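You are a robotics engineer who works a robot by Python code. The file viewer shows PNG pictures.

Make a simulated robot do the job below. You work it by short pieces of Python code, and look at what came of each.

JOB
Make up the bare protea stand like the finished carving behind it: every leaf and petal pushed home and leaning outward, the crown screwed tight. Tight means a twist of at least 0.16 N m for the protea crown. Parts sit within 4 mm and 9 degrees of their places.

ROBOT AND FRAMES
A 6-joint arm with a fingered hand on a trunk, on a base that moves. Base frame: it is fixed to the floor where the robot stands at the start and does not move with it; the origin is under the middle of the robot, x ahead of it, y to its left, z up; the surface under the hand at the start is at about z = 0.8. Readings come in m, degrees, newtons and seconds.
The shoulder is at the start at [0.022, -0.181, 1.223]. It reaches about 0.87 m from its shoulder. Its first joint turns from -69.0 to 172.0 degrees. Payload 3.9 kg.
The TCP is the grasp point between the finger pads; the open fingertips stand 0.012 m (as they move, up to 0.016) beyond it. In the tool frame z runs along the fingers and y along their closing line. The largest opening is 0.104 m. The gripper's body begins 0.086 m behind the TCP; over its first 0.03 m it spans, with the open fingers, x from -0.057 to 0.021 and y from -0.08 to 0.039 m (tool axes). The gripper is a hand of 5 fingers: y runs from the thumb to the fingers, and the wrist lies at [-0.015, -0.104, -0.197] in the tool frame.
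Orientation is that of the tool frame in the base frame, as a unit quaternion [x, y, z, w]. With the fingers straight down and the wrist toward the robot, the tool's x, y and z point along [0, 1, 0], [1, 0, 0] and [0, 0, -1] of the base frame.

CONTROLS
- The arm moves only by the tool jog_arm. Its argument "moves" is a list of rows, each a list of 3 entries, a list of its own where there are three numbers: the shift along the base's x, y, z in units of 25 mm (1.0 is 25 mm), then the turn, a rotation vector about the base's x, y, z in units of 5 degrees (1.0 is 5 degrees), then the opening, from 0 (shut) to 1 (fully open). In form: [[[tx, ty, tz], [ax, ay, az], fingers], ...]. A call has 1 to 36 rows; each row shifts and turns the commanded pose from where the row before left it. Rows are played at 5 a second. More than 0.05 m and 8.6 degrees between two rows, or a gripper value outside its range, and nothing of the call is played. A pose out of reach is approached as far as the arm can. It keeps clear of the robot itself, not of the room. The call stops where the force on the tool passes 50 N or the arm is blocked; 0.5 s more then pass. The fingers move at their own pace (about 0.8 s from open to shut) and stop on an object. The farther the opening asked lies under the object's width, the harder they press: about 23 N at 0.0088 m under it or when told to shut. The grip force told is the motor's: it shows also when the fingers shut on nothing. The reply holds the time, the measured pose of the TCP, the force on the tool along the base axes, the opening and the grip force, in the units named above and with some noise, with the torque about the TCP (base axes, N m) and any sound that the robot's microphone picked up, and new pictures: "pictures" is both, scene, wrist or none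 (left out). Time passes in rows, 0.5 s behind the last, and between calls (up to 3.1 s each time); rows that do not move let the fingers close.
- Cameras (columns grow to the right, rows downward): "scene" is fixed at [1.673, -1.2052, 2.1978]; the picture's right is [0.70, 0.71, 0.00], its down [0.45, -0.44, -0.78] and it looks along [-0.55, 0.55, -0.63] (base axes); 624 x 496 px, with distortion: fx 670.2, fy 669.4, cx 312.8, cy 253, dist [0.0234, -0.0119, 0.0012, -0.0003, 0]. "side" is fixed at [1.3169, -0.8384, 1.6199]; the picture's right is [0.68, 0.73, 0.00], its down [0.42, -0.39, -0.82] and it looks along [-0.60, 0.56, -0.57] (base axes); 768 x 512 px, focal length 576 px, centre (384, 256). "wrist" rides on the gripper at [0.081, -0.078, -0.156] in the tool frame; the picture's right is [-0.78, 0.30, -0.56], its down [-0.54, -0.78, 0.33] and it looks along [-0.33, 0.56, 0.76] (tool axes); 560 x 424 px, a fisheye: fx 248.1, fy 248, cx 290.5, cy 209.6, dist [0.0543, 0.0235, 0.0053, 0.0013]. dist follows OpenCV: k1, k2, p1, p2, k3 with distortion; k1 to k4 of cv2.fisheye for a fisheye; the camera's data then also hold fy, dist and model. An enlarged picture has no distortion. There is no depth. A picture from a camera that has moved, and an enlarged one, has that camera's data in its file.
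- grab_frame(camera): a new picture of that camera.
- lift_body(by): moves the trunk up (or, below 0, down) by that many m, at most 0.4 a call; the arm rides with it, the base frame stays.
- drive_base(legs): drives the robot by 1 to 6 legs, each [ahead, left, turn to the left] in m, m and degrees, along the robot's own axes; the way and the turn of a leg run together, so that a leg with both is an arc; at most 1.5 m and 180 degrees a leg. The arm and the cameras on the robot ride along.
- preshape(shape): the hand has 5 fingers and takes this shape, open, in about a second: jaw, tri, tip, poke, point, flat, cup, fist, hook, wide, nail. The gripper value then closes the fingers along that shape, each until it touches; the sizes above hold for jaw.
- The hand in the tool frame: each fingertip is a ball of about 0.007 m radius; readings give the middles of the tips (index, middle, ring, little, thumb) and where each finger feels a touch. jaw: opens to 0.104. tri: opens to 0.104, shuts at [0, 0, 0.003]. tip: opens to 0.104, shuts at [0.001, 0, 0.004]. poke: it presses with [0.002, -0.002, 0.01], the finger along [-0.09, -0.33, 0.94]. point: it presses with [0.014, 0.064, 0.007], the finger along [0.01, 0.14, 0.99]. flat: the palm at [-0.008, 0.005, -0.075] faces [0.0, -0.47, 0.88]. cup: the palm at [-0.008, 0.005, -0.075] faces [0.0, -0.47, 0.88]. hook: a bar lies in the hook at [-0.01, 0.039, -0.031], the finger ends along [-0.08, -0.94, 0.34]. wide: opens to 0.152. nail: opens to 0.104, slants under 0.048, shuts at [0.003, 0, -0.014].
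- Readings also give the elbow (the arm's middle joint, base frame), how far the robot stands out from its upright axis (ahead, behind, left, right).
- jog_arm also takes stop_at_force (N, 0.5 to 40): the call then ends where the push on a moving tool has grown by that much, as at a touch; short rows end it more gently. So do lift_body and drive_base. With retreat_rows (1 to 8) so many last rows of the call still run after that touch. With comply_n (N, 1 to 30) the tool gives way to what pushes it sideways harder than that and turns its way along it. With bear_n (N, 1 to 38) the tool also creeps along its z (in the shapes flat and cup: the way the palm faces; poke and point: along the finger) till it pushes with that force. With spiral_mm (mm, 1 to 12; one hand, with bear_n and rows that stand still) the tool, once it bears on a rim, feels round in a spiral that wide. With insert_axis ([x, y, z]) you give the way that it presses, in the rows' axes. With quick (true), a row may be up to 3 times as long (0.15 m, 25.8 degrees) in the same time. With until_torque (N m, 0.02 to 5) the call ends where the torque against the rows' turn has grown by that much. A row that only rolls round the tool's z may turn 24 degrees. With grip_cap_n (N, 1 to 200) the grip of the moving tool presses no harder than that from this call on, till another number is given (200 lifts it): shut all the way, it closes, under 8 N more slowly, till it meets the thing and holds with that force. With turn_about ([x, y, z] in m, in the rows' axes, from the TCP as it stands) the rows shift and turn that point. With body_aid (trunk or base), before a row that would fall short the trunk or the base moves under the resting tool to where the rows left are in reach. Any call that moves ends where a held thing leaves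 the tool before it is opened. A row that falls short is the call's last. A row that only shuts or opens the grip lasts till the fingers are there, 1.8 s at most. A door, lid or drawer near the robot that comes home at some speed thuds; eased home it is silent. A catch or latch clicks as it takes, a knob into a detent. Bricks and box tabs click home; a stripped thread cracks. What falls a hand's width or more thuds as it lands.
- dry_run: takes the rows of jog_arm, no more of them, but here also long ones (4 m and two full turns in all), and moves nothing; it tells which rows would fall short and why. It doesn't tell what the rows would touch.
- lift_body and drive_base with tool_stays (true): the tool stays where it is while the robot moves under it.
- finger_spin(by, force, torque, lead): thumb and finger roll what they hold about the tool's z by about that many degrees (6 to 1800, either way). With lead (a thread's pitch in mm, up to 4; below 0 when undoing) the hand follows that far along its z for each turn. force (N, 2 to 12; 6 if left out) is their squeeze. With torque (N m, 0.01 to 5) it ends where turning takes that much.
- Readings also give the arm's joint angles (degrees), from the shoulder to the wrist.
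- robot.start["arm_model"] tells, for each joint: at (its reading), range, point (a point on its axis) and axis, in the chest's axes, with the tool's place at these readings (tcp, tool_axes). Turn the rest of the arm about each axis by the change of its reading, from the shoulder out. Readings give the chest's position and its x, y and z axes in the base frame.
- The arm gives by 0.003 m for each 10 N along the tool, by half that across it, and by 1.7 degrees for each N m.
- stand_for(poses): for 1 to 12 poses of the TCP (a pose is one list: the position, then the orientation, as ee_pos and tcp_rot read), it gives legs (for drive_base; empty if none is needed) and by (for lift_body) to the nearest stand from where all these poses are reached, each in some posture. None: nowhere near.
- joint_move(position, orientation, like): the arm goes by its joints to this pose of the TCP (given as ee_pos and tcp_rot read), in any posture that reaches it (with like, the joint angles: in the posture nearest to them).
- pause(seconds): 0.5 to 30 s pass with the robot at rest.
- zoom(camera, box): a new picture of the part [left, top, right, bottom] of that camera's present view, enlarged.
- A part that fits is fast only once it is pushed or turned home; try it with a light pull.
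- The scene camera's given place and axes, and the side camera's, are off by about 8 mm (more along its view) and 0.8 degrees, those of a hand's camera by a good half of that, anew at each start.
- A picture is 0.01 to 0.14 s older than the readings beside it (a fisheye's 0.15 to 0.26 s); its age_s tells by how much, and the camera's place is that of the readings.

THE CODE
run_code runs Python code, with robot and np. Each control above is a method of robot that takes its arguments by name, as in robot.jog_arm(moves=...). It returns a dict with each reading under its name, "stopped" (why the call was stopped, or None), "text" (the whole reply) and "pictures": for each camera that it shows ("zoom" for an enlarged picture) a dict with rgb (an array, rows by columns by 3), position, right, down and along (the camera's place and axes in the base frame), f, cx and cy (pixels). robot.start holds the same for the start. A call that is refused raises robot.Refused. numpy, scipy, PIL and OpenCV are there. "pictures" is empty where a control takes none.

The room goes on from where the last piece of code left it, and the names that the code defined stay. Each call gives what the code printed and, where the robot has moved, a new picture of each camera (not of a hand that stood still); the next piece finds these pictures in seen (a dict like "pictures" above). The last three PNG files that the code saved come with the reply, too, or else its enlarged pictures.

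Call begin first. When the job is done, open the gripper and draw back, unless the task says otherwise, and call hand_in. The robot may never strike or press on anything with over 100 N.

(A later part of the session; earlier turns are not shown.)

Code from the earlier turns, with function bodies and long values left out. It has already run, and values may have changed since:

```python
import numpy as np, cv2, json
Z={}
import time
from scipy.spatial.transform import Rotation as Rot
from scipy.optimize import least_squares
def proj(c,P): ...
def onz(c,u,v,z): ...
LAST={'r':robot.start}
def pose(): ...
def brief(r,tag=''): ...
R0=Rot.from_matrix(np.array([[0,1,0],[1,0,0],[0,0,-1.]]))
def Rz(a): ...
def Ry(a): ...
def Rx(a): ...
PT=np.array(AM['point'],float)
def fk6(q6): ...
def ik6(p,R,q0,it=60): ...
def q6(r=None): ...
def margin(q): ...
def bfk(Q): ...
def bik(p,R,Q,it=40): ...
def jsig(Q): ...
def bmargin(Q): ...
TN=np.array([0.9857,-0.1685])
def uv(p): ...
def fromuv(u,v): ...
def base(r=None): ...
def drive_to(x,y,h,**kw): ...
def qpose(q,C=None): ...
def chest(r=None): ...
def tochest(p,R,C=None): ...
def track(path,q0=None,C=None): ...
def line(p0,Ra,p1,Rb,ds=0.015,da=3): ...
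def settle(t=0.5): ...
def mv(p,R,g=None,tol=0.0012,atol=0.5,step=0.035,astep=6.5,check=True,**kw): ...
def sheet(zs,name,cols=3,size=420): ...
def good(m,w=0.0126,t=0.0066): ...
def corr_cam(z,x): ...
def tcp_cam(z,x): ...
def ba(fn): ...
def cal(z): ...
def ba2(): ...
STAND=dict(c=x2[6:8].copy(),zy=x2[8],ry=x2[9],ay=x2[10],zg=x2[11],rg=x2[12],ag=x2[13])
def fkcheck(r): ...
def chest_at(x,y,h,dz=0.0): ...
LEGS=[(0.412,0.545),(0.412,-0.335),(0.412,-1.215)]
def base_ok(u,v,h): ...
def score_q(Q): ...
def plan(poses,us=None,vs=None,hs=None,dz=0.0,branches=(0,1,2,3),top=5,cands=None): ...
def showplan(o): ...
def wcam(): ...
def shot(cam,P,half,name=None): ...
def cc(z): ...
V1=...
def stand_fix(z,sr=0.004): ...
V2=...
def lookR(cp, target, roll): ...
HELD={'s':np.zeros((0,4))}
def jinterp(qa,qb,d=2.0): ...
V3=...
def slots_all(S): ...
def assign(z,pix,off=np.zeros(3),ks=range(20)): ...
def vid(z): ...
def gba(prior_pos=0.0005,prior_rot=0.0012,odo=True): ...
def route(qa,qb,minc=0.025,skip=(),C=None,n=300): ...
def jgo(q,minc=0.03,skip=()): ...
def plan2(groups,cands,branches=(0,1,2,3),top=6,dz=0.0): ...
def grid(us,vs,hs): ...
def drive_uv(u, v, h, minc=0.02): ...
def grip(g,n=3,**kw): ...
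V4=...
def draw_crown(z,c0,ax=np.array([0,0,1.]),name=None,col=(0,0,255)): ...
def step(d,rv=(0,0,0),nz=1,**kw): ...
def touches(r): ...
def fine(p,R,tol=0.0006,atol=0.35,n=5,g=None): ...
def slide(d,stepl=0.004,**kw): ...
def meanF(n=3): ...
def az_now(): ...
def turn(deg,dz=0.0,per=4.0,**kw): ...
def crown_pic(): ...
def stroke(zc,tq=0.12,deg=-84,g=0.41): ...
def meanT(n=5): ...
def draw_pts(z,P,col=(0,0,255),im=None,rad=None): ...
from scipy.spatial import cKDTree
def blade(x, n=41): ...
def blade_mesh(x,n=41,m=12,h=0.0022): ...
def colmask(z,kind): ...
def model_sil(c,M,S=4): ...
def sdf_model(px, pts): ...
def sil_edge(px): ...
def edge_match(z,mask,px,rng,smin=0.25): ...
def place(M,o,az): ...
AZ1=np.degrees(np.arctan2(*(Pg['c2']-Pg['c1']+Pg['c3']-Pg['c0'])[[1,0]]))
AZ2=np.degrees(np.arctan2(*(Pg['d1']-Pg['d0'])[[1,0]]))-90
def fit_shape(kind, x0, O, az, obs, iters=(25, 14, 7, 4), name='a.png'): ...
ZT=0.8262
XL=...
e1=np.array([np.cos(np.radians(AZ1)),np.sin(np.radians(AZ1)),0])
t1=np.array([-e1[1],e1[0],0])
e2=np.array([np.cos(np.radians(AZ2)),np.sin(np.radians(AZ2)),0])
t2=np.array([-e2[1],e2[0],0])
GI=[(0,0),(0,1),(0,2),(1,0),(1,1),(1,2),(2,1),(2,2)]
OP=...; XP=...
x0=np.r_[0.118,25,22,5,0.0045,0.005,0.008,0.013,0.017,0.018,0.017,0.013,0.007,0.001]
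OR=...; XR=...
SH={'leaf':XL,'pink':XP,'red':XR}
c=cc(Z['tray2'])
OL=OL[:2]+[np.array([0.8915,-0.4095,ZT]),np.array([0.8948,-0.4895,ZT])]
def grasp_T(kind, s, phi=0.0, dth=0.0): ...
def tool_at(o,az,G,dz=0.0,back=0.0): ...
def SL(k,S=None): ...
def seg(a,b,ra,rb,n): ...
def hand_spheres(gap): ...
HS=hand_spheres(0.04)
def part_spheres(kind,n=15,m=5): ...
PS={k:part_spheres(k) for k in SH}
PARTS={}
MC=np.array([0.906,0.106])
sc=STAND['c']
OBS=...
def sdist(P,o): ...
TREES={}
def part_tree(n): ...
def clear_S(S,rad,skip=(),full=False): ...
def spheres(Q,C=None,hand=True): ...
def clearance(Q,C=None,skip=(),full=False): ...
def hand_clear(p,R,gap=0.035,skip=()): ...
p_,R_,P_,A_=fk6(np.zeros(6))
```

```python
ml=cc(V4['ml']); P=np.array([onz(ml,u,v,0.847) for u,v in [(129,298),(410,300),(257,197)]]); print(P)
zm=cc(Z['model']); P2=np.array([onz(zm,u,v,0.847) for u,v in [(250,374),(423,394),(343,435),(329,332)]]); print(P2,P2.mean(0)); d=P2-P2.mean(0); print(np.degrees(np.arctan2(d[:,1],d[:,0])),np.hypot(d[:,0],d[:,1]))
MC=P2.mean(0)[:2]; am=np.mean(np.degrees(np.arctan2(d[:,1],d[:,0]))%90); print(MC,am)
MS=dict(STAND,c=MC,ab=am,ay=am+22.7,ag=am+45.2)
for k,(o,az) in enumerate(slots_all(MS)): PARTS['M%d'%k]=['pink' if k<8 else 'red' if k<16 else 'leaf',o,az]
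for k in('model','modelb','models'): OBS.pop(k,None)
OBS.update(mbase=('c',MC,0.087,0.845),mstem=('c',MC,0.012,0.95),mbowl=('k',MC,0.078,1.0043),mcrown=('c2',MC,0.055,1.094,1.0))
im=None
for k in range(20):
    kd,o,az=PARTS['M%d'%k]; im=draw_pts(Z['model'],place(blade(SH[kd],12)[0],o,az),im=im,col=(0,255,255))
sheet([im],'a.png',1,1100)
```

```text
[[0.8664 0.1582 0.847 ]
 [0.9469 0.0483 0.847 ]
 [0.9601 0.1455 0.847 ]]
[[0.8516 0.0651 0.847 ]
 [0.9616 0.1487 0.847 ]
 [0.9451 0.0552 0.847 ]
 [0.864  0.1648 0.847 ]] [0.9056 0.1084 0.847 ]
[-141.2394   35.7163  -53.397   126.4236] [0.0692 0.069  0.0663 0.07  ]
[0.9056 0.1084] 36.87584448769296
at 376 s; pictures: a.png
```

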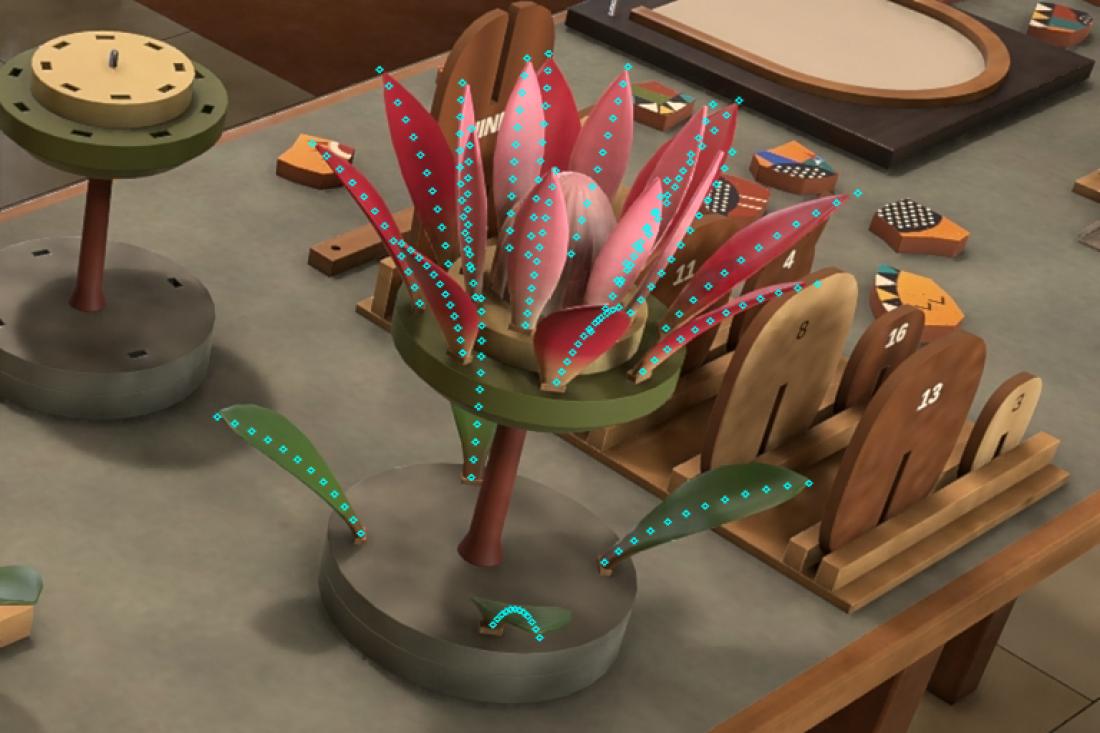

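```python
def hand_spheres(gap,shape='tri'):
    h=gap/2+0.007; S=[]
    S+=seg([0,-0.033,-0.095],[0,-0.030-0.4*h,-0.058],0.015,0.012,3)+seg([0,-0.030-0.4*h,-0.058],[0,-0.012-0.85*h,-0.021],0.011,0.009,4)[1:]+seg([0,-0.012-0.85*h,-0.021],[0,-h,0.003],0.009,0.008,3)[1:]
    for x0,x,dz in ((0.009,0.009,0),(-0.011,-0.009,0)) if shape=='tri' else ((0.009,0.006,0),(-0.011,-0.011,0),(-0.03,-0.028,-0.004),(-0.048,-0.043,-0.017)):
        S+=seg([x0,0.032,-0.076],[x0,0.035+0.6*h,-0.034+dz/2],0.01,0.009,4)+seg([x0,0.035+0.6*h,-0.034+dz/2],[x,0.017+0.9*h,-0.008+dz],0.009,0.008,3)[1:]+[np.array([x,h,0.004+dz,0.0075])]
    if shape=='tri':
        S+=seg([-0.03,0.031,-0.077],[-0.028,0.026,-0.035],0.01,0.009,4)+seg([-0.028,0.026,-0.035],[-0.026,0.002,-0.04],0.009,0.008,3)[1:]+[np.array([-0.025,-0.007,-0.058,0.0075])]
        S+=seg([-0.048,0.025,-0.08],[-0.043,0.018,-0.043],0.01,0.009,3)+seg([-0.043,0.018,-0.043],[-0.04,-0.003,-0.048],0.009,0.008,3)[1:]+[np.array([-0.036,-0.008,-0.064,0.0075])]
    for x in (-0.04,-0.017,0.006): S+=seg([x,-0.04,-0.118],[x,0.02,-0.09],0.02,0.016,4)
    S+=[np.array([-0.015,-0.06,-0.138,0.04]),np.array([-0.015,-0.08,-0.165,0.043]),np.array([-0.015,-0.104,-0.197,0.058]),np.array([0.085,-0.085,-0.168,0.028]),np.array([0.045,-0.085,-0.165,0.02])]
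    return np.array(S)
def hand_clear(p,R,gap=0.03,skip=(),shape='tri'):
    H=hand_spheres(gap,shape); return clear_S(p+R.apply(H[:,:3]),H[:,3],skip,True)
def selfc(kind,G,shape='tri'):
    H=hand_spheres(0.005,shape); sel=H[:,2]<-0.025
    return round(float((cKDTree(PS[kind][:,:3]).query(G[0]+G[1].apply(H[sel,:3]))[0]-H[sel,3]-0.0025).min()),4)
for shape,s_,phi in (('tri',0.5,45),('tri',0.5,60),('tri',0.45,60),('tri',0.5,75),('tri',0.58,-8),('tri',0.65,-15),('jaw',0.5,-15),('jaw',0.5,-30),('jaw',0.5,-50)):
    G=grasp_T('leaf',s_,phi); print(shape,s_,phi,'self',selfc('leaf',G,shape))
    for i in (0,1): print('   pick',i,hand_clear(*tool_at(OL[i],AZ1,G),skip=['L%d'%i],shape=shape)[:2],hand_clear(*tool_at(OL[i],AZ1,G,back=0.05),skip=['L%d'%i],shape=shape)[0])
    for k in (16,17,18,19):
        print('   put',k,hand_clear(*tool_at(*SL(k),G),shape=shape)[:2],hand_clear(*tool_at(*SL(k),G,back=0.05),shape=shape)[0],hand_clear(*tool_at(*SL(k),G,dz=0.025),shape=shape)[0])
```

```text
tri 0.5 45 self 0.0125
   pick 0 [(-0.0139, 'L1'), (0.0168, 't1')] (-0.0074, 'L1')
   pick 1 [(0.011, 't1'), (0.012, 'R5')] (-0.0039, 'R5')
   put 16 [(0.0302, 'sbase'), (0.032, 'M11')] (0.0275, 'M18') (0.0259, 'M11')
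   put 17 [(0.0048, 'M9'), (0.0157, 'rack')] (-0.028, 'M9') (-0.0068, 'M9')
   put 18 [(0.0302, 'sbase'), (0.0497, 'table')] (0.07, 'sbase') (0.0375, 'bowl')
   put 19 [(0.0302, 'sbase'), (0.0468, 't1')] (0.0373, 'P2') (0.0375, 'bowl')
tri 0.5 60 self 0.0126
   pick 0 [(-0.0169, 'L1'), (0.0132, 't1')] (-0.0084, 'L1')
   pick 1 [(0.0011, 'R5'), (0.0075, 't1')] (-0.0157, 'R5')
   put 16 [(0.0288, 'sbase'), (0.0443, 'table')] (0.0313, 'P7') (0.0366, 'bowl')
   put 17 [(-0.004, 'M9'), (-0.0003, 'M10')] (-0.0433, 'M9') (-0.0163, 'M9')
   put 18 [(0.0288, 'sbase'), (0.0443, 'table')] (0.0596, 'table') (0.0366, 'bowl')
   put 19 [(0.0288, 'sbase'), (0.0443, 'table')] (0.0545, 'P2') (0.0366, 'bowl')
tri 0.45 60 self 0.0129
   pick 0 [(-0.0156, 'L1'), (0.0088, 't1')] (-0.0087, 'L1')
   pick 1 [(0.0029, 'R5'), (0.0045, 't1')] (-0.0175, 'R5')
   put 16 [(0.0237, 'sbase'), (0.042, 'table')] (0.0301, 'P7') (0.0344, 'bowl')
   put 17 [(-0.0028, 'M10'), (-0.0004, 'M9')] (-0.0453, 'M9') (-0.0152, 'M10')
   put 18 [(0.0237, 'sbase'), (0.042, 'table')] (0.0552, 'sbase') (0.0344, 'bowl')
   put 19 [(0.0237, 'sbase'), (0.042, 'table')] (0.0552, 'sbase') (0.0344, 'bowl')
tri 0.5 75 self 0.014
   pick 0 [(-0.0178, 'L1'), (0.002, 't1')] (-0.0079, 'L1')
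   pick 1 [(-0.007, 'R2'), (-0.0006, 't1')] (-0.017, 'R5')
   put 16 [(0.018, 'sbase'), (0.019, 'P5')] (0.016, 'P7') (0.0356, 'bowl')
   put 17 [(-0.0149, 'mbowl'), (-0.0059, 'M10')] (-0.0576, 'mbowl') (-0.0189, 'M10')
   put 18 [(0.018, 'sbase'), (0.038, 'table')] (0.046, 'table') (0.0356, 'bowl')
   put 19 [(0.018, 'sbase'), (0.038, 'table')] (0.046, 'table') (0.0356, 'bowl')
tri 0.58 -8 self 0.0013
   pick 0 [(0.0253, 'L1'), (0.0256, 'toy')] (0.0251, 'M12')
   pick 1 [(0.0254, 't1'), (0.0301, 'toy')] (0.044, 'L0')
   put 16 [(-0.0268, 'M11'), (-0.0235, 'M10')] (-0.0368, 'M3') (-0.0195, 'M10')
   put 17 [(0.0174, 'hind'), (0.0313, 'rack')] (0.0081, 'hind') (0.0174, 'hind')
   put 18 [(0.0434, 'sbase'), (0.0586, 'table')] (0.0865, 'bowl') (0.0453, 'bowl')
   put 19 [(0.0212, 'P5'), (0.0316, 'P2')] (0.0079, 'P5') (0.0314, 'P5')
tri 0.65 -15 self 0.0058
   pick 0 [(0.0258, 'toy'), (0.0343, 't1')] (0.0159, 'M12')
   pick 1 [(0.0284, 'toy'), (0.0296, 't1')] (0.0417, 'L0')
   put 16 [(-0.0331, 'M10'), (-0.0307, 'M3')] (-0.0467, 'M3') (-0.0336, 'M3')
   put 17 [(0.0225, 'hind'), (0.0339, 'rack')] (0.0198, 'hind') (0.0225, 'hind')
   put 18 [(0.0493, 'sbase'), (0.0608, 'table')] (0.0879, 'table') (0.0499, 'bowl')
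   put 19 [(0.0103, 'P5'), (0.0294, 'P2')] (-0.0063, 'P5') (0.021, 'P5')
jaw 0.5 -15 self 0.0137
   pick 0 [(0.0203, 'L1'), (0.0219, 't1')] (0.0101, 'M12')
   pick 1 [(0.0184, 't1'), (0.0315, 'toy')] (0.0376, 'L0')
   put 16 [(-0.0483, 'M10'), (0.0022, 'M11')] (-0.0355, 'M3') (-0.0311, 'M10')
   put 17 [(0.0262, 'rack'), (0.0294, 'hind')] (0.0246, 'hind') (0.0294, 'hind')
   put 18 [(0.0348, 'sbase'), (0.0545, 'table')] (0.0775, 'bowl') (0.0387, 'bowl')
   put 19 [(0.0262, 'P5'), (0.0348, 'sbase')] (0.0032, 'P5') (0.0355, 'P5')
jaw 0.5 -30 self 0.013
   pick 0 [(0.0204, 'M12'), (0.0208, 't1')] (-0.0164, 'M12')
   pick 1 [(0.0163, 't1'), (0.0165, 'L0')] (0.0266, 'L0')
   put 16 [(-0.037, 'M10'), (-0.0094, 'M9')] (-0.0262, 'M10') (-0.0274, 'M10')
   put 17 [(0.0325, 'rack'), (0.0334, 'sbase')] (0.0501, 'hind') (0.0382, 'bowl')
   put 18 [(0.0334, 'sbase'), (0.0529, 'table')] (0.0772, 'bowl') (0.0382, 'bowl')
   put 19 [(0.0253, 'P5'), (0.0334, 'sbase')] (0.0038, 'P5') (0.0347, 'P5')
jaw 0.5 -50 self 0.0109
   pick 0 [(0.0043, 'M11'), (0.0066, 'M12')] (-0.0408, 'M12')
   pick 1 [(-0.0091, 'L0'), (0.0128, 't1')] (0.0139, 'M12')
   put 16 [(-0.0107, 'rack2'), (0.0005, 'M9')] (-0.0204, 'M9') (-0.0094, 'M9')
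   put 17 [(0.0319, 'sbase'), (0.039, 'rack')] (0.0632, 'stick') (0.0372, 'bowl')
   put 18 [(0.0319, 'sbase'), (0.0491, 'table')] (0.0687, 'sbase') (0.0372, 'bowl')
   put 19 [(0.0226, 'P5'), (0.0319, 'sbase')] (0.0031, 'P5') (0.0319, 'P5')
at 376 s; pictures: none, as the robot has not moved
```

```python
SEEDS=np.array([[-25,120,80,-60,65,0],[-25,120,90,120,-60,0],[10,55,80,-125,90,0],[25,25,75,0,-85,0],[10,55,90,50,-95,0]],float)
HS=hand_spheres(0.035)
def seqposes(o,az,G,up=0.05,back=0.06): return [tool_at(o,az,G),tool_at(o,az,G,dz=up),tool_at(o,az,G),tool_at(o,az,G,back=back)]
def planc(poses,cands,dz=0.0,skip=(),top=4,minc=0.015):
    o=plan(poses,cands=cands,dz=dz,branches=range(5),top=60); out=[]
    for s,c,q in o:
        C=chest_at(*fromuv(c[0],c[1]),c[2],dz); S,rad=spheres(q,C); a=clear_S(S[:,-7:],rad[-7:],skip)
        if a[0]>minc: out.append((s,c,q,a))
        if len(out)>=top: break
    return out
def showc(o):
    for s,c,q,a in o: print('  %.2f'%s,c,np.round(q),round(a[0],3),a[1])
GL=grasp_T('leaf',0.6,-10); t0=time.time()
for dz in (0,-0.11):
    print('pick',dz); showc(planc(seqposes(OL[1],AZ1,GL),grid([0.04,0.08,0.12,0.16],np.arange(-0.7,0.3,0.05),[20,35,50,65,80,95]),dz))
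    print('put17',dz); showc(planc(seqposes(*SL(17),GL),grid(np.arange(-0.08,0.17,0.04),np.arange(-0.2,0.7,0.06),[20,50,65,80,95,110]),dz))
print(time.time()-t0)
```

```text
pick 0
put17 0
  0.78 (-0.08, 0.64, 20.0) [ 35.  25.  50.  -0. -89. -72.] 0.037 hind
  0.74 (-0.08, 0.46, 50.0) [   4.   61.   63. -137.   90.  132.] 0.046 hind
  0.74 (-0.08, 0.52, 20.0) [ 43.  13.  43. -11. -89. -65.] 0.043 hind
  0.72 (-0.08, 0.58, 20.0) [ 38.  19.  48.  -6. -90. -69.] 0.04 hind
pick -0.11
put17 -0.11
  0.71 (-0.04, 0.4, 50.0) [-49. 117.  79. -73.  60. 153.] 0.034 hind
  0.59 (0.04, 0.1, 80.0) [-47. 120.  96. 112. -61.  13.] 0.095 hind
  0.59 (-0.04, 0.4, 50.0) [-45. 117. 104.  93. -60.  -1.] 0.091 hind
  0.57 (-0.08, 0.4, 50.0) [-51. 124.  93. 104. -54. -11.] 0.087 hind
10.066848039627075
at 376 s; pictures: none, as the robot has not moved
```

```python
cands=grid([0.08,0.12,0.16],np.arange(-0.7,0.3,0.05),[20,35,50,65,80,95])
for s_,phi in ((0.6,-10),(0.5,0),(0.5,20),(0.5,40)):
  G=grasp_T('leaf',s_,phi)
  for i in (0,1):
    for dz in (0,-0.11,-0.2):
        o=planc([tool_at(OL[i],AZ1,G),tool_at(OL[i],AZ1,G,dz=0.025)],cands,dz,top=1)
        if o: print(s_,phi,i,dz,end=''); showc(o)
```

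```text
0.6 -10 0 0  0.29 (0.12, -0.05, 80.0) [-34.  73.  43. 111. -76.  24.] 0.036 M12
0.6 -10 0 -0.11  0.33 (0.12, -0.1, 65.0) [  12.   67.   58.   72. -107.   40.] 0.048 M12
0.6 -10 0 -0.2  0.46 (0.12, 0.05, 50.0) [-49. 117.  60. 140. -80.  21.] 0.034 M12
0.6 -10 1 0  0.30 (0.12, -0.05, 65.0) [ -3.  65.  42.  77. -89.  22.] 0.113 M12
0.6 -10 1 -0.11  0.32 (0.12, 0.05, 50.0) [   8.   69.   55.   70. -105.   21.] 0.113 M12
0.6 -10 1 -0.2  0.51 (0.12, -0.05, 50.0) [-52. 120.  59. 144. -79.  21.] 0.113 M12
0.5 0 0 0  0.52 (0.12, -0.1, 65.0) [  3.  60.  54.  74. -87.  42.] 0.085 M12
0.5 0 0 -0.11  0.50 (0.12, 0.0, 50.0) [  20.   65.   42. -116.  101. -161.] 0.112 P3
0.5 0 0 -0.2  0.60 (0.12, -0.05, 50.0) [-49. 124.  66. 149. -69.  33.] 0.077 M12
0.5 0 1 0  0.48 (0.12, -0.05, 50.0) [ 19.  52.  47.  56. -94.  27.] 0.137 L1
0.5 0 1 -0.11  0.48 (0.12, -0.1, 50.0) [  23.   63.   42. -120.  102. -160.] 0.112 R7
0.5 0 1 -0.2  0.51 (0.12, -0.1, 50.0) [ -46.  108.   53.  -41.   78. -161.] 0.112 R7
0.5 20 0 0  0.62 (0.12, -0.05, 50.0) [ 15.  53.  54.  71. -84.  44.] 0.139 L0
0.5 20 0 -0.11  0.78 (0.12, -0.1, 50.0) [  20.   61.   46. -105.   91. -143.] 0.098 R7
0.5 20 0 -0.2  0.68 (0.12, -0.1, 50.0) [ -46.  107.   59.  -29.   66. -150.] 0.099 R7
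0.5 20 1 0  0.61 (0.12, -0.1, 50.0) [  9.  56.  55.  77. -82.  43.] 0.139 L1
0.5 20 1 -0.11  0.60 (0.12, -0.05, 35.0) [  37.   52.   36. -123.   99. -159.] 0.083 R5
0.5 20 1 -0.2  0.46 (0.08, -0.1, 50.0) [ -51.  104.   45.  -25.   75. -162.] 0.083 R5
0.5 40 0 0  0.81 (0.12, -0.1, 50.0) [  3.  55.  64.  88. -66.  59.] 0.124 L1
0.5 40 0 -0.11  1.00 (0.12, -0.1, 35.0) [  33.   45.   45. -112.   86. -137.] 0.048 R5
0.5 40 0 -0.2  0.85 (0.12, -0.05, 35.0) [  30.   56.   55. -102.   94. -130.] 0.05 R5
0.5 40 1 0  0.64 (0.12, -0.1, 35.0) [ 27.  41.  50.  68. -81.  45.] 0.113 R5
0.5 40 1 -0.11  0.92 (0.12, -0.1, 35.0) [  24.   53.   46. -101.   86. -142.] 0.042 R4
0.5 40 1 -0.2  0.88 (0.12, -0.1, 35.0) [  26.   60.   55.  -97.   93. -132.] 0.042 R4
at 376 s; pictures: none, as the robot has not moved
```

```python
GP=grasp_T('pink',0.55,0); print(GP[0],selfc('pink',GP))
for i in range(8): print(i,hand_clear(*tool_at(OP[i],AZ1,GP),skip=['P%d'%i]))
print(hand_clear(*tool_at(*SL(0),GP)))
t0=time.time()
CAND=grid(np.arange(-0.16,0.13,0.04),np.arange(-0.75,0.75,0.06),[20,35,50,65,80,95,110])
print(len(CAND))
def table(poses,cands,dz=0.0):
    o=plan(poses,cands=cands,dz=dz,branches=range(5),top=100000); best={}
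    for s,c,q in o: best.setdefault(c,[]).append((s,q))
    return best
def plan(poses,cands=None,dz=0.0,branches=(0,1,2,3,4),top=5):
    Cs=[chest_at(*fromuv(u,v),h,dz) for u,v,h in cands]
    Cp=np.array([c[0] for c in Cs]); Cr=np.array([c[1] for c in Cs])
    seeds=np.array([np.r_[SEEDS[b][:5],q7] for b in branches for q7 in(-110,0,110)]); ns=len(seeds)
    Q=np.tile(seeds,(len(cands),1)); sc=np.full(len(Q),-1.)
    w=poses[0][0]+poses[0][1].apply([-0.015,-0.104,-0.197]); wc=np.einsum('nji,nj->ni',Cr,w-Cp)-PT[1]; dd=np.linalg.norm(wc,axis=1)
    idx=np.where(np.repeat((dd<0.66)&(dd>0.25),ns))[0]; sc[idx]=9; Q0=Q
    for k,(p,R) in enumerate(poses):
        if len(idx)==0: return []
        pc=np.einsum('nji,nj->ni',Cr,p-Cp); Rc=Cr.transpose(0,2,1)@R.as_matrix()
        Qn,ok=bik(pc[idx//ns],Rc[idx//ns],Q[idx],26 if k==0 else 12)
        if k: ok&=np.abs(Qn-Q[idx]).max(1)<45
        Q[idx]=Qn; sc[idx]=np.where(ok,np.minimum(sc[idx],score_q(Qn)),-1)
        if k==0: Q0=Q.copy()
        idx=idx[ok]
    out=[]; seenq={}
    for i in np.argsort(-sc):
        if sc[i]<0: break
        L=seenq.setdefault(i//ns,[])
        if any(np.abs(o-Q0[i]).max()<3 for o in L): continue
        L.append(Q0[i]); out.append((float(sc[i]),cands[i//ns],Q0[i]))
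        if len(out)>=top: break
    return out
TPUT={k:table([tool_at(*SL(k),GP),tool_at(*SL(k),GP,dz=0.07)],CAND) for k in range(8)}
TPICK={i:table([tool_at(OP[i],AZ1,GP),tool_at(OP[i],AZ1,GP,dz=0.09)],CAND) for i in range(8)}
print(time.time()-t0)
for k in range(8):
    b=sorted([(v[0][0],c,v[0][1]) for c,v in TPUT[k].items()],key=lambda x:-x[0]); print('slot',k,round(SL(k)[1]),len([x for x in b if x[0]>0.7]),[(round(s,2),c,np.round(q).astype(int).tolist()) for s,c,q in b[:2]])
    j=sorted([(min(TPUT[k][c][0][0],TPICK[i][c][0][0]),i,c) for i in range(8) for c in TPUT[k] if c in TPICK[i]],key=lambda x:-x[0]); seen_i={}
    for s,i,c in j: seen_i.setdefault(i,(round(s,2),c))
    print('     ',seen_i)
```

```text
[0.0171 0.     0.062 ] 0.0109
0 [(0.0307, 'P3'), (0.0409, 'P1'), (0.0454, 't1')]
1 [(0.015, 'P0'), (0.0307, 'P4'), (0.0406, 'P2')]
2 [(0.015, 'P1'), (0.0305, 'P5'), (0.0454, 't1')]
3 [(0.0415, 'P4'), (0.0454, 't1'), (0.0499, 'P0')]
4 [(0.0155, 'P3'), (0.0308, 'P6'), (0.0401, 'P5')]
5 [(0.0143, 'P4'), (0.0302, 'P7'), (0.0454, 't1')]
6 [(0.0398, 'P7'), (0.0454, 't1'), (0.0499, 'P4')]
7 [(0.0136, 'P6'), (0.0454, 't1'), (0.0494, 'P5')]
[(0.0046, 'crown'), (0.0096, 'crown2'), (0.0513, 'disc')]
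1246
64.90888929367065
slot 0 2 51 [(1.0, (0.08, -0.15, 80.0), [-31, 118, 85, -88, 57, -91]), (1.0, (0.0, -0.03, 65.0), [-35, 122, 83, -82, 48, -106])]
      {7: (0.87, (-0.12, -0.03, 50.0)), 4: (0.85, (-0.12, 0.21, 20.0)), 5: (0.85, (-0.12, 0.21, 20.0)), 2: (0.82, (-0.12, 0.15, 20.0)), 3: (0.82, (-0.12, 0.15, 20.0)), 1: (0.81, (-0.08, 0.09, 20.0)), 6: (0.81, (-0.08, 0.09, 20.0)), 0: (0.48, (0.0, -0.09, 35.0))}
slot 1 47 45 [(0.93, (-0.04, 0.45, 20.0), [-41, 120, 81, -30, 36, 126]), (0.92, (0.08, -0.03, 65.0), [-34, 127, 96, -76, 32, -141])]
      {6: (0.89, (0.0, -0.15, 50.0)), 7: (0.88, (-0.04, -0.03, 35.0)), 4: (0.84, (-0.04, -0.03, 35.0)), 1: (0.81, (-0.08, 0.09, 20.0)), 3: (0.81, (-0.08, 0.09, 20.0)), 5: (0.81, (-0.08, 0.09, 20.0)), 2: (0.73, (-0.08, 0.03, 35.0)), 0: (0.48, (-0.04, 0.03, 20.0))}
slot 2 92 55 [(1.0, (-0.04, 0.27, 35.0), [-40, 122, 90, -27, 41, 101]), (1.0, (-0.04, 0.45, 20.0), [-43, 122, 82, -22, 51, 81])]
      {6: (0.74, (0.0, -0.15, 50.0)), 7: (0.72, (0.0, -0.15, 50.0)), 4: (0.71, (0.0, -0.15, 50.0)), 5: (0.7, (0.0, -0.21, 65.0)), 3: (0.66, (0.0, -0.09, 35.0)), 2: (0.59, (-0.08, 0.03, 35.0)), 0: (0.48, (0.0, -0.09, 35.0)), 1: (0.48, (-0.12, 0.15, 20.0))}
slot 3 137 49 [(1.0, (-0.04, 0.15, 50.0), [-35, 115, 89, -36, 57, 77]), (1.0, (0.08, -0.15, 80.0), [-39, 118, 86, -28, 45, 98])]
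      {7: (0.65, (-0.04, 0.39, 20.0)), 6: (0.43, (0.0, 0.39, 20.0)), 5: (0.42, (0.0, -0.21, 65.0)), 2: (0.36, (0.0, -0.21, 65.0)), 1: (0.33, (0.0, -0.15, 50.0)), 4: (0.33, (0.0, -0.15, 50.0)), 0: (0.3, (0.0, -0.09, 35.0)), 3: (0.3, (0.0, -0.09, 35.0))}
slot 4 182 48 [(1.0, (0.04, 0.39, 20.0), [-34, 124, 103, -52, 71, 26]), (1.0, (0.04, 0.27, 35.0), [-30, 117, 108, -54, 70, 44])]
      {7: (0.63, (-0.04, 0.39, 20.0)), 5: (0.45, (-0.12, 0.45, 20.0)), 6: (0.43, (0.0, 0.39, 20.0)), 4: (0.3, (-0.12, 0.39, 20.0)), 3: (0.16, (-0.08, 0.39, 20.0)), 2: (0.06, (0.08, -0.09, 65.0))}
slot 5 227 45 [(1.0, (0.08, -0.15, 80.0), [-37, 120, 87, -46, 76, 25]), (1.0, (0.04, 0.39, 20.0), [-31, 124, 103, -70, 76, -10])]
      {7: (0.64, (-0.04, 0.39, 20.0)), 5: (0.49, (-0.12, 0.45, 20.0)), 6: (0.43, (0.0, 0.39, 20.0)), 4: (0.31, (-0.12, 0.39, 20.0)), 3: (0.16, (-0.08, 0.39, 20.0)), 2: (0.07, (0.04, -0.27, 80.0)), 0: (0.03, (-0.16, 0.39, 20.0))}
slot 6 272 40 [(1.0, (-0.12, 0.33, 35.0), [-39, 120, 71, -75, 70, -65]), (1.0, (-0.08, 0.15, 50.0), [-33, 117, 82, -77, 78, -43])]
      {7: (0.65, (-0.04, 0.39, 20.0)), 5: (0.49, (-0.12, 0.45, 20.0)), 6: (0.43, (0.0, 0.39, 20.0)), 4: (0.35, (-0.12, 0.39, 20.0)), 2: (0.19, (0.04, -0.27, 80.0)), 0: (0.19, (-0.12, 0.09, 20.0)), 1: (0.19, (-0.12, 0.09, 20.0)), 3: (0.19, (-0.12, 0.09, 20.0))}
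slot 7 317 46 [(1.0, (0.04, -0.03, 65.0), [-33, 125, 93, -82, 66, -56]), (1.0, (-0.04, 0.27, 35.0), [-33, 123, 89, -86, 56, -86])]
      {5: (0.81, (-0.16, 0.27, 20.0)), 4: (0.75, (-0.16, 0.27, 20.0)), 7: (0.68, (-0.04, 0.39, 20.0)), 1: (0.66, (-0.12, 0.15, 20.0)), 2: (0.66, (-0.12, 0.15, 20.0)), 3: (0.66, (-0.12, 0.15, 20.0)), 6: (0.61, (-0.12, 0.03, 35.0)), 0: (0.53, (-0.04, -0.09, 35.0))}
at 376 s; pictures: none, as the robot has not moved
```

```python
def drive_seqs(b,tgt):
    x,y=fromuv(tgt[0],tgt[1]); h=tgt[2]; ub,vb=uv(b); um=min(ub,tgt[0],0.03)
    A=[b[0],b[1]]; B=[x,y]; outs=[[(*B,b[2]),(*B,h)],[(*A,h),(*B,h)]]
    A2=list(fromuv(um,vb)); B2=list(fromuv(um,tgt[1]))
    outs+=[[(*A2,b[2]),(*A2,h),(*B2,h),(*B,h)],[(*A2,b[2]),(*B2,b[2]),(*B2,h),(*B,h)]]
    return outs
def drive_check(b,wps,q,skip=()):
    cur=np.array(b,float); cmin=(9,'')
    for w in wps:
        w=np.array(w,float); n=max(2,int(max(np.linalg.norm(w[:2]-cur[:2])/0.03,abs(w[2]-cur[2])/3))+1)
        for t in np.linspace(0,1,n):
            X,Y,H=cur+(w-cur)*t; uu,vv=uv(np.array([X,Y]))
            if not base_ok2(uu,vv,H): return (-1,'base')
            c=clearance(q,chest_at(X,Y,H),skip); cmin=min(cmin,c)
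            if c[0]<0: return c
        cur=w
    return cmin
def base_ok2(u,v,h):
    if min(np.hypot(u-a,v-b) for a,b in LEGS)<0.34: return False
    d=np.radians(h-80.3); return u+0.07+0.11*(abs(np.cos(d))+abs(np.sin(d)))<0.377-0.018
def best_drive(tgt,q,minc=0.04):
    b=base(); res=[]
    for w in drive_seqs(b,tgt):
        c=drive_check(b,w,q); res.append(c)
        if c[0]>=minc: return w
    return None
def run_drive(wps):
    for X,Y,H in wps:
        b=base()
        if np.hypot(X-b[0],Y-b[1])>0.012: drive_to(X,Y,b[2])
        if abs(H-base()[2])>1.5: drive_to(*base()[:2],H)
        if LAST['r']['stopped']: raise RuntimeError('drive stopped')
def at_cand(c):
    u,v=uv(base()); return abs(u-c[0])<0.015 and abs(v-c[1])<0.015 and abs(base()[2]-c[2])<2
def raise_q(p,R,q,C,zmax):
    # follow a vertical line upward from pose p in posture q as far as it stays well inside the reach
    best=(np.array(p),np.array(q))
    for z in np.arange(p[2]+0.01,zmax+1e-6,0.01):
        pc,Rc=tochest(np.r_[p[:2],z],R,C); q2,ok=ik6(pc,Rc,best[1])
        if not ok or margin(q2)<5 or jsig(q2[None])[0]<0.03 or np.abs(q2-best[1]).max()>15: break
        best=(np.r_[p[:2],z],q2)
    return best
def travel(cand,p,R,q,zhi=1.26):
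    """end at pose p,R (free air) with the base at cand, in the posture near q"""
    if not at_cand(cand):
        C=chest_at(*fromuv(cand[0],cand[1]),cand[2]); pc,Rc=tochest(p,R,C); q1,ok=ik6(pc,Rc,q); assert ok
        ph,qh=raise_q(p,R,q1,C,zhi); opts=[]
        w=best_drive(cand,q6())
        if w is None:
            w=best_drive(cand,qh)
            if w is not None and clearance(qh)[0]>0.04: jgo(qh)
            else:
                p0,Ra=pose(); p2,q2=raise_q(p0,Ra,q6(),None,zhi); w=best_drive(cand,q2)
                if w is not None: mv(p2,Ra)
                else:
                    q2=QPARK if np.sign(q6()[4])>0 else QPARK2; w=best_drive(cand,q2)
                    if w is None: raise RuntimeError('no drive')
                    jgo(q2)
        run_drive(w)
    pc,Rc=tochest(p,R); q1,ok=ik6(pc,Rc,q); assert ok,'target lost'
    Q=track(line(*pose(),p,R))
    if Q is not None and np.abs(Q[-1]-q1).max()<3 and bmargin(Q).min()>3 and jsig(Q).min()>0.03 and clearance(Q)[0]>min(0.03,clearance(q1)[0]-0.002,clearance(q6())[0]-0.002): return mv(p,R)
    ph,qh=raise_q(p,R,q1,None,min(zhi,p[2]+0.08)); jgo(qh)
    return mv(p,R,step=0.025)
QPARK=np.array([-15,122,80,-70,70,0.]); QPARK2=np.array([-15,122,85,110,-70,0.]); print(qpose(QPARK)[0],qpose(QPARK2)[0])
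def choose(T,branch=None,hpref=80,minS=0.75,near=None):
    b=base(); ub=uv(b); L=[]
    for c,v in T.items():
        for s,q in v:
            br=(q[1]>90,q[4]>0)
            cost=min(s,0.95)-0.002*abs(c[2]-hpref)-(0.15 if branch is not None and br!=branch else 0)-0.1*np.hypot(c[0]-ub[0],c[1]-ub[1])
            L.append((cost,s,c,q))
    L.sort(key=lambda x:-x[0]); return L
for i in (6,7,3,4,5,0,1,2):
    print(i,[(round(s,2),c,np.round(q).astype(int).tolist()) for _,s,c,q in choose(TPICK[i],(True,True))[:2]])
for k in range(8):
    print('slot',k,[(round(s,2),c,np.round(q).astype(int).tolist()) for _,s,c,q in choose(TPUT[k],(True,True))[:2]])
```

```text
[ 0.5773 -0.1684  1.2508] [ 0.5552 -0.2659  1.2443]
6 [(0.96, (-0.08, -0.33, 65.0), [27, 38, 54, 13, -74, 58]), (1.0, (-0.04, -0.33, 65.0), [19, 37, 68, 13, -80, 65])]
7 [(0.99, (-0.04, -0.27, 65.0), [20, 37, 67, 12, -80, 64]), (0.95, (-0.04, -0.33, 65.0), [35, 29, 49, 3, -75, 60])]
3 [(1.0, (-0.16, -0.39, 65.0), [22, 39, 62, 14, -77, 61]), (0.97, (-0.12, -0.45, 65.0), [29, 30, 59, 4, -79, 63])]
4 [(1.0, (-0.16, -0.33, 65.0), [24, 38, 60, 13, -76, 61]), (1.0, (-0.12, -0.39, 65.0), [31, 29, 56, 3, -78, 62])]
5 [(1.0, (-0.16, -0.27, 65.0), [26, 37, 58, 12, -76, 60]), (1.0, (-0.12, -0.33, 65.0), [32, 29, 54, 2, -78, 62])]
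0 [(1.0, (-0.16, -0.45, 50.0), [39, 8, 52, -15, -78, 58]), (0.96, (-0.12, -0.51, 50.0), [45, 1, 41, -21, -75, 64])]
1 [(0.92, (-0.16, -0.51, 80.0), [30, 34, 53, 6, -80, 73]), (1.0, (-0.16, -0.39, 50.0), [40, 7, 50, -15, -77, 58])]
2 [(0.97, (-0.16, -0.39, 65.0), [38, 20, 50, -7, -79, 66]), (0.9, (-0.16, -0.45, 80.0), [32, 34, 49, 5, -79, 73])]
slot 0 [(1.0, (0.08, -0.15, 80.0), [-31, 118, 85, -88, 57, -91]), (0.99, (-0.04, -0.03, 65.0), [-39, 122, 75, -75, 46, -116])]
slot 1 [(0.9, (0.08, -0.15, 80.0), [-33, 118, 83, -75, 39, -143]), (0.92, (0.08, -0.03, 65.0), [-34, 127, 96, -76, 32, -141])]
slot 2 [(0.95, (-0.04, -0.03, 65.0), [-44, 121, 76, -23, 38, 120]), (0.93, (0.0, -0.03, 65.0), [-41, 121, 84, -32, 34, 129])]
slot 3 [(0.95, (0.0, -0.15, 80.0), [-43, 116, 71, -22, 55, 86]), (0.98, (0.04, -0.15, 80.0), [-40, 117, 79, -26, 50, 93])]
slot 4 [(1.0, (0.0, -0.15, 80.0), [-43, 117, 72, -30, 71, 49]), (1.0, (0.04, -0.15, 80.0), [-40, 118, 80, -31, 67, 55])]
slot 5 [(1.0, (0.0, -0.15, 80.0), [-40, 116, 72, -47, 83, 13]), (1.0, (0.04, -0.15, 80.0), [-38, 118, 80, -47, 79, 19])]
slot 6 [(0.96, (-0.04, -0.15, 80.0), [-40, 116, 64, -65, 84, -33]), (0.98, (0.04, -0.15, 80.0), [-35, 117, 81, -67, 83, -18])]
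slot 7 [(0.98, (0.04, -0.15, 80.0), [-32, 116, 80, -82, 74, -58]), (1.0, (0.08, -0.15, 80.0), [-32, 119, 87, -82, 73, -51])]
at 376 s; pictures: none, as the robot has not moved
```

```python
def fit_part(z,kind,o,az,rngs=(22,10,4),smin=0.35,dof=2):
    c=cc(z); mask=colmask(z,kind); M=blade_mesh(SH[kind]); x=np.zeros(3)
    def pix(x): return proj(c,place(M,o+np.r_[x[:2],0],az+x[2]))
    for rg in rngs:
        m=edge_match(z,mask,pix(x).reshape(*M.shape[:2],2),rg,smin)
        if len(m)<10: return None
        s=least_squares(lambda x:np.r_[((pix(x)[m[:,0].astype(int)]-m[:,1:3])*m[:,3:5]).sum(1),x[2]/0.3],x,x_scale=[.001,.001,1],loss='cauchy',f_scale=max(1,rg/5)); x=s.x
    im=np.asarray(z['rgb']).copy(); px=pix(x); idx,_=sil_edge(px.reshape(*M.shape[:2],2))
    for u,v in px[idx]: cv2.circle(im,(int(u*16),int(v*16)),12,(0,255,255),-1,cv2.LINE_AA,4)
    for k in range(4):
        cs=place(np.array([[.0033,.0063,0],[-.0033,.0063,0],[-.0033,-.0063,0],[.0033,-.0063,0]]),o+np.r_[x[:2],0],az+x[2]); cv2.polylines(im,[np.round(proj(c,cs)*16).astype(np.int32)],True,(0,0,255),1,cv2.LINE_AA,4)
    return dict(o=o+np.r_[x[:2],0],d=x,n=len(m),mad=float(np.median(np.abs(s.fun))),im=im)
grip(0.26)
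i=6; cand=(-0.04,-0.33,65.0); q=np.array([19,37,68,13,-80,65.])
ph,Rh=tool_at(OP[i],AZ1,GP,back=0.07)
r=travel(cand,ph,Rh,q); brief(r); print(q6(),base()); settle()
z=shot('wrist',OP[i]+[0.012,0,0.055],0.06); f=fit_part(z,'pink',OP[i],AZ1); print(f['d'],f['n'],f['mad']); sheet([f['im']],'a.png',1,900)
```

```text
t 384.7 p [ 0.6264 -0.178   0.9551] q [ 0.764  0.636 -0.07  -0.086] F [-0.7, 0.2, -0.6] T [0.0, -0.02, 0.0] gap 0.0274 gf 0.0 stop None
[ 21.3  41.6  75.   16.7 -88.9  63.3] [-0.091  -0.3209 64.7   ]
[-0.0016  0.0005  0.2397] 65 0.5882645086824239
at 385 s; pictures: scene, wrist, side, a.png
```

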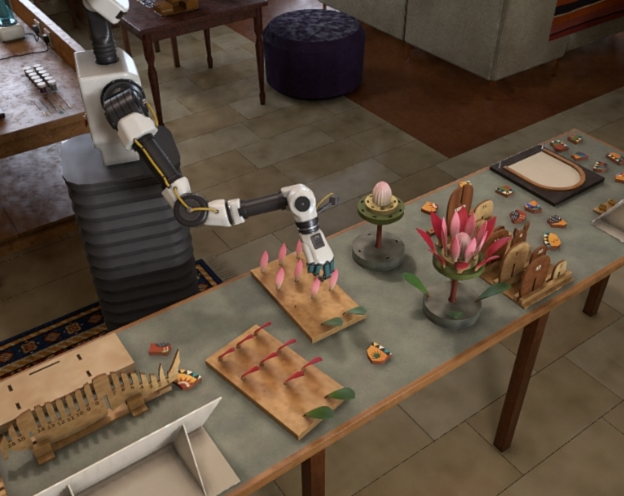

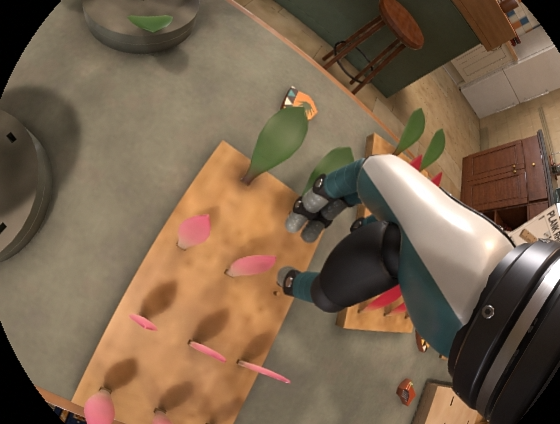

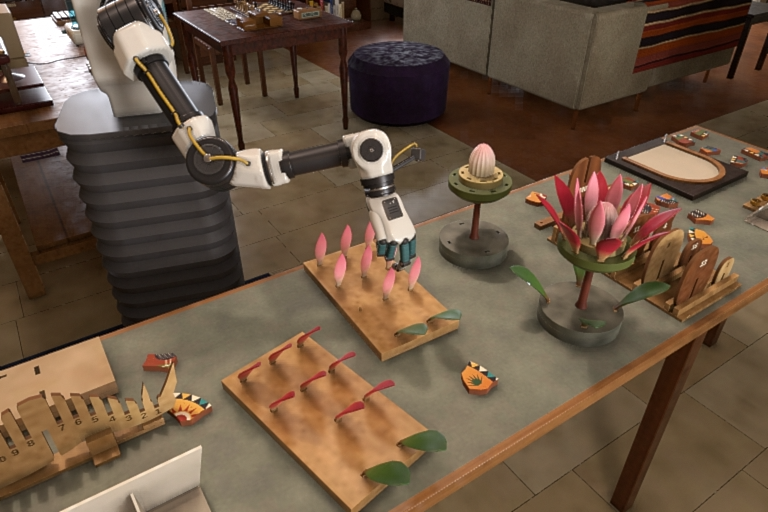

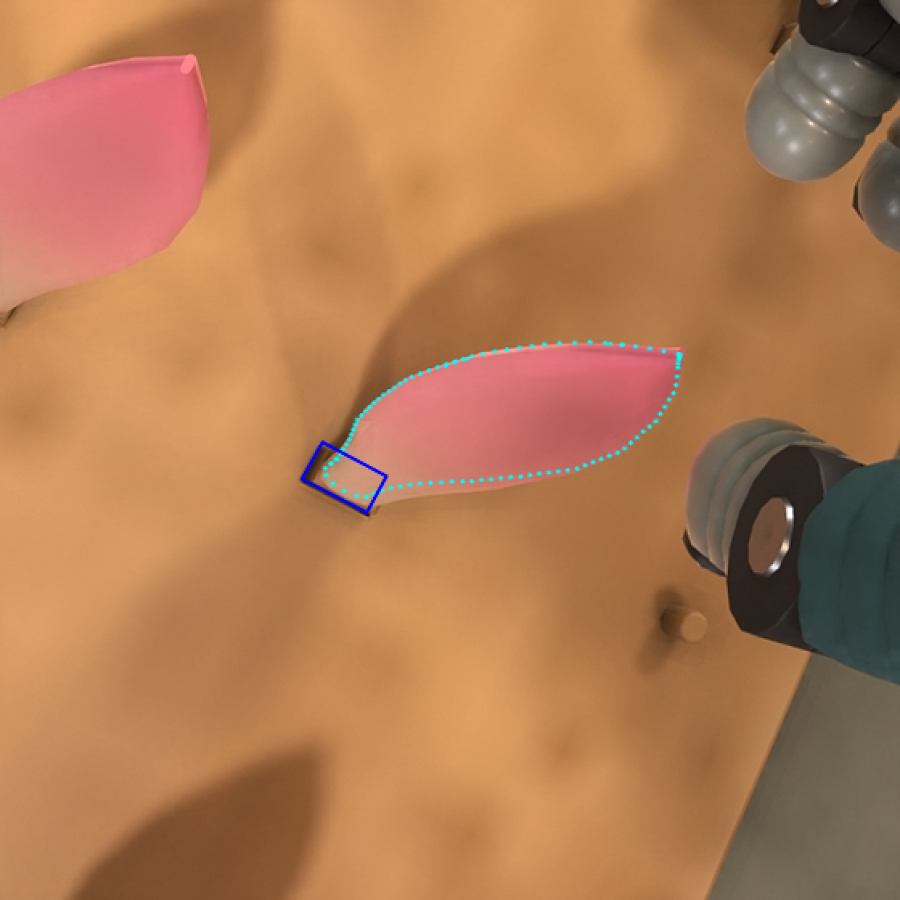

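```python
o=f['o']; pg,Rg=tool_at(o,AZ1,GP)
mv(*tool_at(o,AZ1,GP,back=0.055)); mv(pg,Rg,step=0.012); print(fine(pg,Rg)); settle()
z1=shot('wrist',o+[0.008,0,0.035],0.05); f1=fit_part(z1,'pink',o,AZ1,(10,4)); print(f1['d'],f1['n'],f1['mad'])
for g in (0.12,0.06,0.03,0.0):
    r=grip(g,3); print(g,r['finger_gap'],r['grasp_force'],r['mean force'],np.array(r['fingertips'])[[0,1,4]].tolist(),touches(r))
z2=shot('wrist',o+[0.008,0,0.035],0.05); s2=shot('side',o+[0.008,0,0.05],0.06)
sheet([f1['im'],z2],'a.png',2,750); sheet([s2],'b.png',1,900)
```

```text
(array([ 0.3842, -0.3269,  0.1475]), array([ 0.0539, -0.2031, -0.2671]))
[ 0.0007 -0.0001  0.39  ] 55 0.40412617630620984
0.12 0.0119 0.1 [0.24, -0.1, -0.26] [[0.0089, 0.0129, 0.0039], [-0.0089, 0.0133, 0.004], [0.0004, -0.0147, 0.002]] []
0.06 0.0075 5.0 [-0.67, 0.06, -0.01] [[0.0076, 0.0104, 0.0034], [-0.0091, 0.0086, 0.0031], [-0.0002, -0.007, 0.002]] ['touch: [[0.0067, 0.0043, 0.0029], [-0.0082, 0.0039, 0.0027], -, -, [0.0001, -0.0016, 0.002]]']
0.03 0.0048 6.3 [-0.72, 0.03, 0.74] [[0.0085, 0.0093, 0.0025], [-0.0091, 0.0086, 0.0031], [0.0006, -0.0067, 0.0015]] ['touch: [[0.0087, 0.0049, 0.0029], [-0.0068, 0.0034, 0.0032], -, -, [0.0005, -0.0011, 0.0018]]']
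0.0 0.0029 23.2 [-0.49, -0.04, 1.6] [[0.0091, 0.0083, 0.0026], [-0.0076, 0.0085, 0.0025], [0.0016, -0.0056, 0.0018]] ['touch: [[0.0072, 0.0043, 0.0034], [-0.0065, 0.0046, 0.0029], -, -, [0.0013, -0.001, 0.002]]']
at 396 s; pictures: scene, wrist, side, a.png, b.png
```

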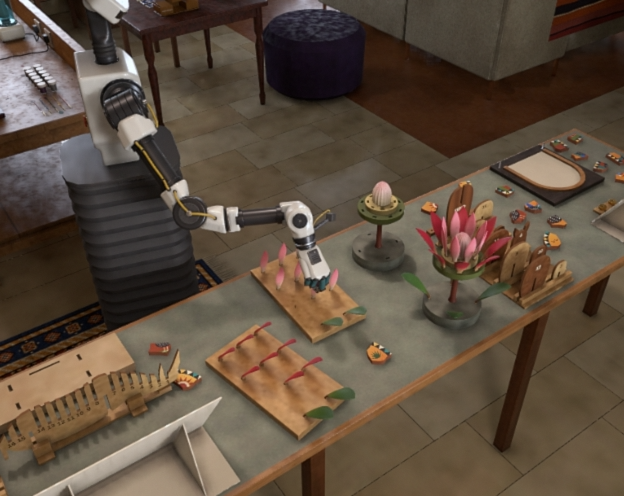

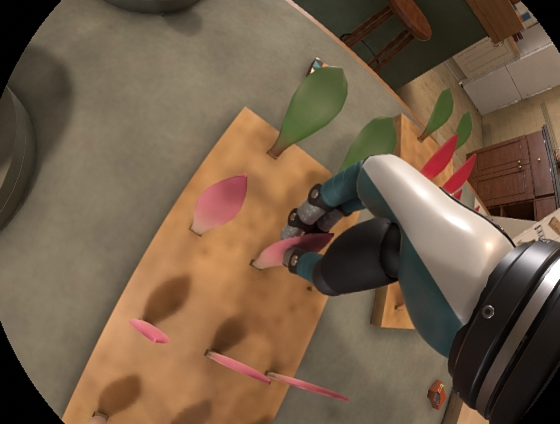

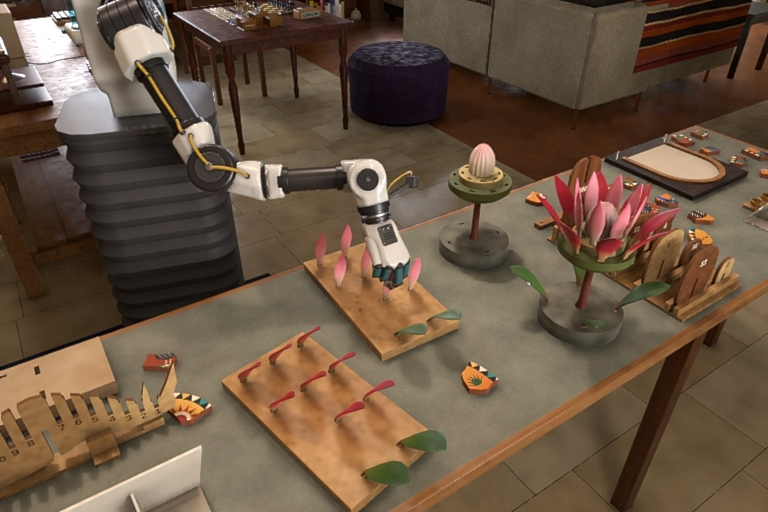

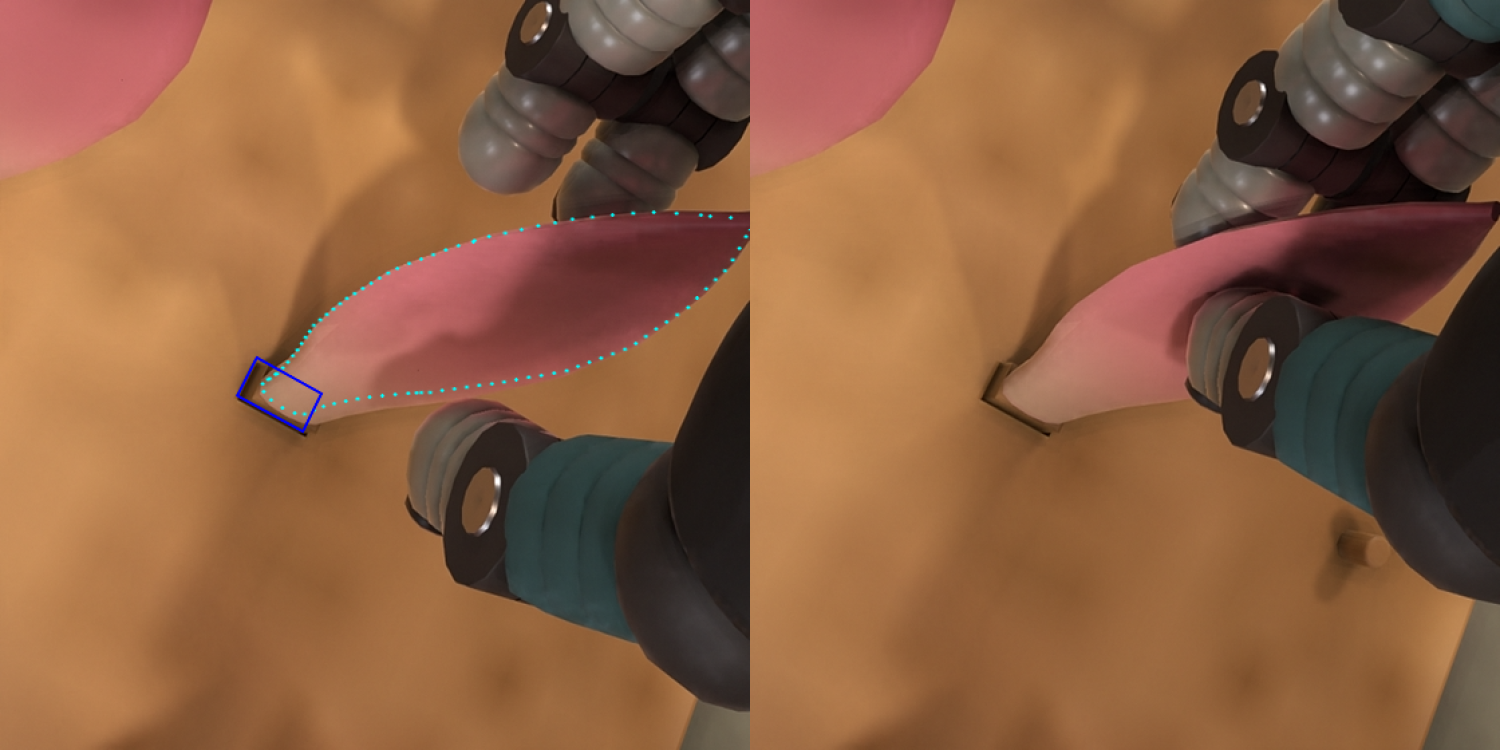

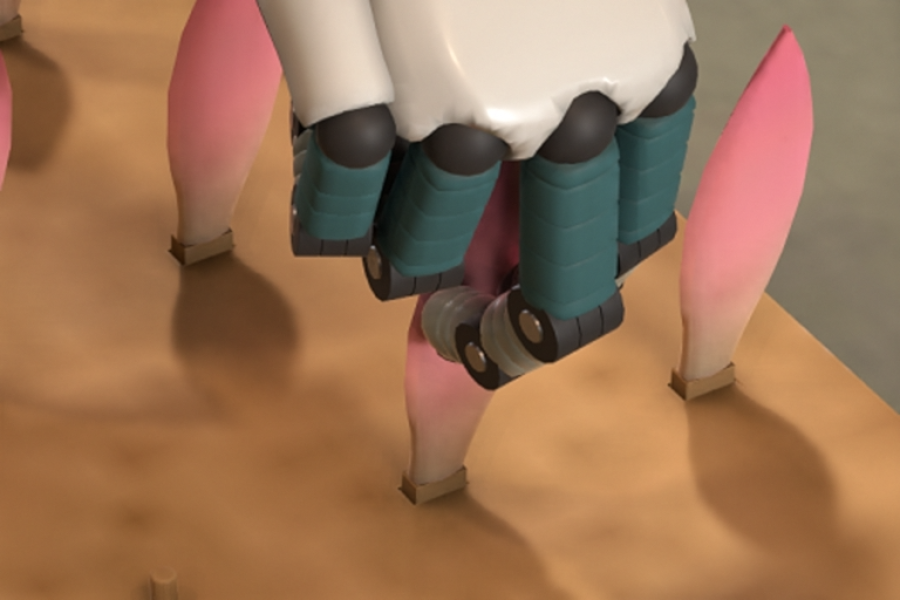

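```python
P0=pose()[0].copy(); pics=[]
for k in range(8):
    r=slide([0,0,0.003],0.0015,stop_at_force=12); F,T,r2=meanF(2); print((pose()[0]-P0)*1000,F,r['grasp_force'],touches(r)[1:])
    if k%2: pics.append(shot('wrist',o+[0.0,0,0.012],0.025))
    if r['stopped']: break
s3=shot('side',o+[0.004,0,0.02],0.03); z3=shot('wrist',pose()[0]+Rg.apply([0,0,0.025]),0.05)
sheet(pics,'a.png',2,600); sheet([s3],'b.png',1,900); sheet([z3],'c.png',1,750)
```

```text
[ 0.2 -0.5  1.8] [-0.01 -0.11 -0.73] 22.7 []
[-0.1 -0.1  4.6] [ 0.16 -0.51 -0.3 ] 23.1 []
[ 0.  -1.1  7.7] [ 0.1  -0.4  -0.48] 23.3 []
[-0.9 -0.7 12.9] [ 0.09  0.22 -0.12] 23.2 []
[-0.2 -0.8 15.1] [ 0.17  0.01 -0.43] 22.9 []
[ 0.7 -0.9 17.9] [-0.64 -0.5  -0.14] 22.8 []
[ 0.7 -1.3 22.1] [-0.42 -0.13  0.23] 23.0 []
[ 1.   0.6 23.9] [ 0.19  0.16 -0.04] 23.6 []
at 407 s; pictures: scene, wrist, side, a.png, b.png, c.png
```

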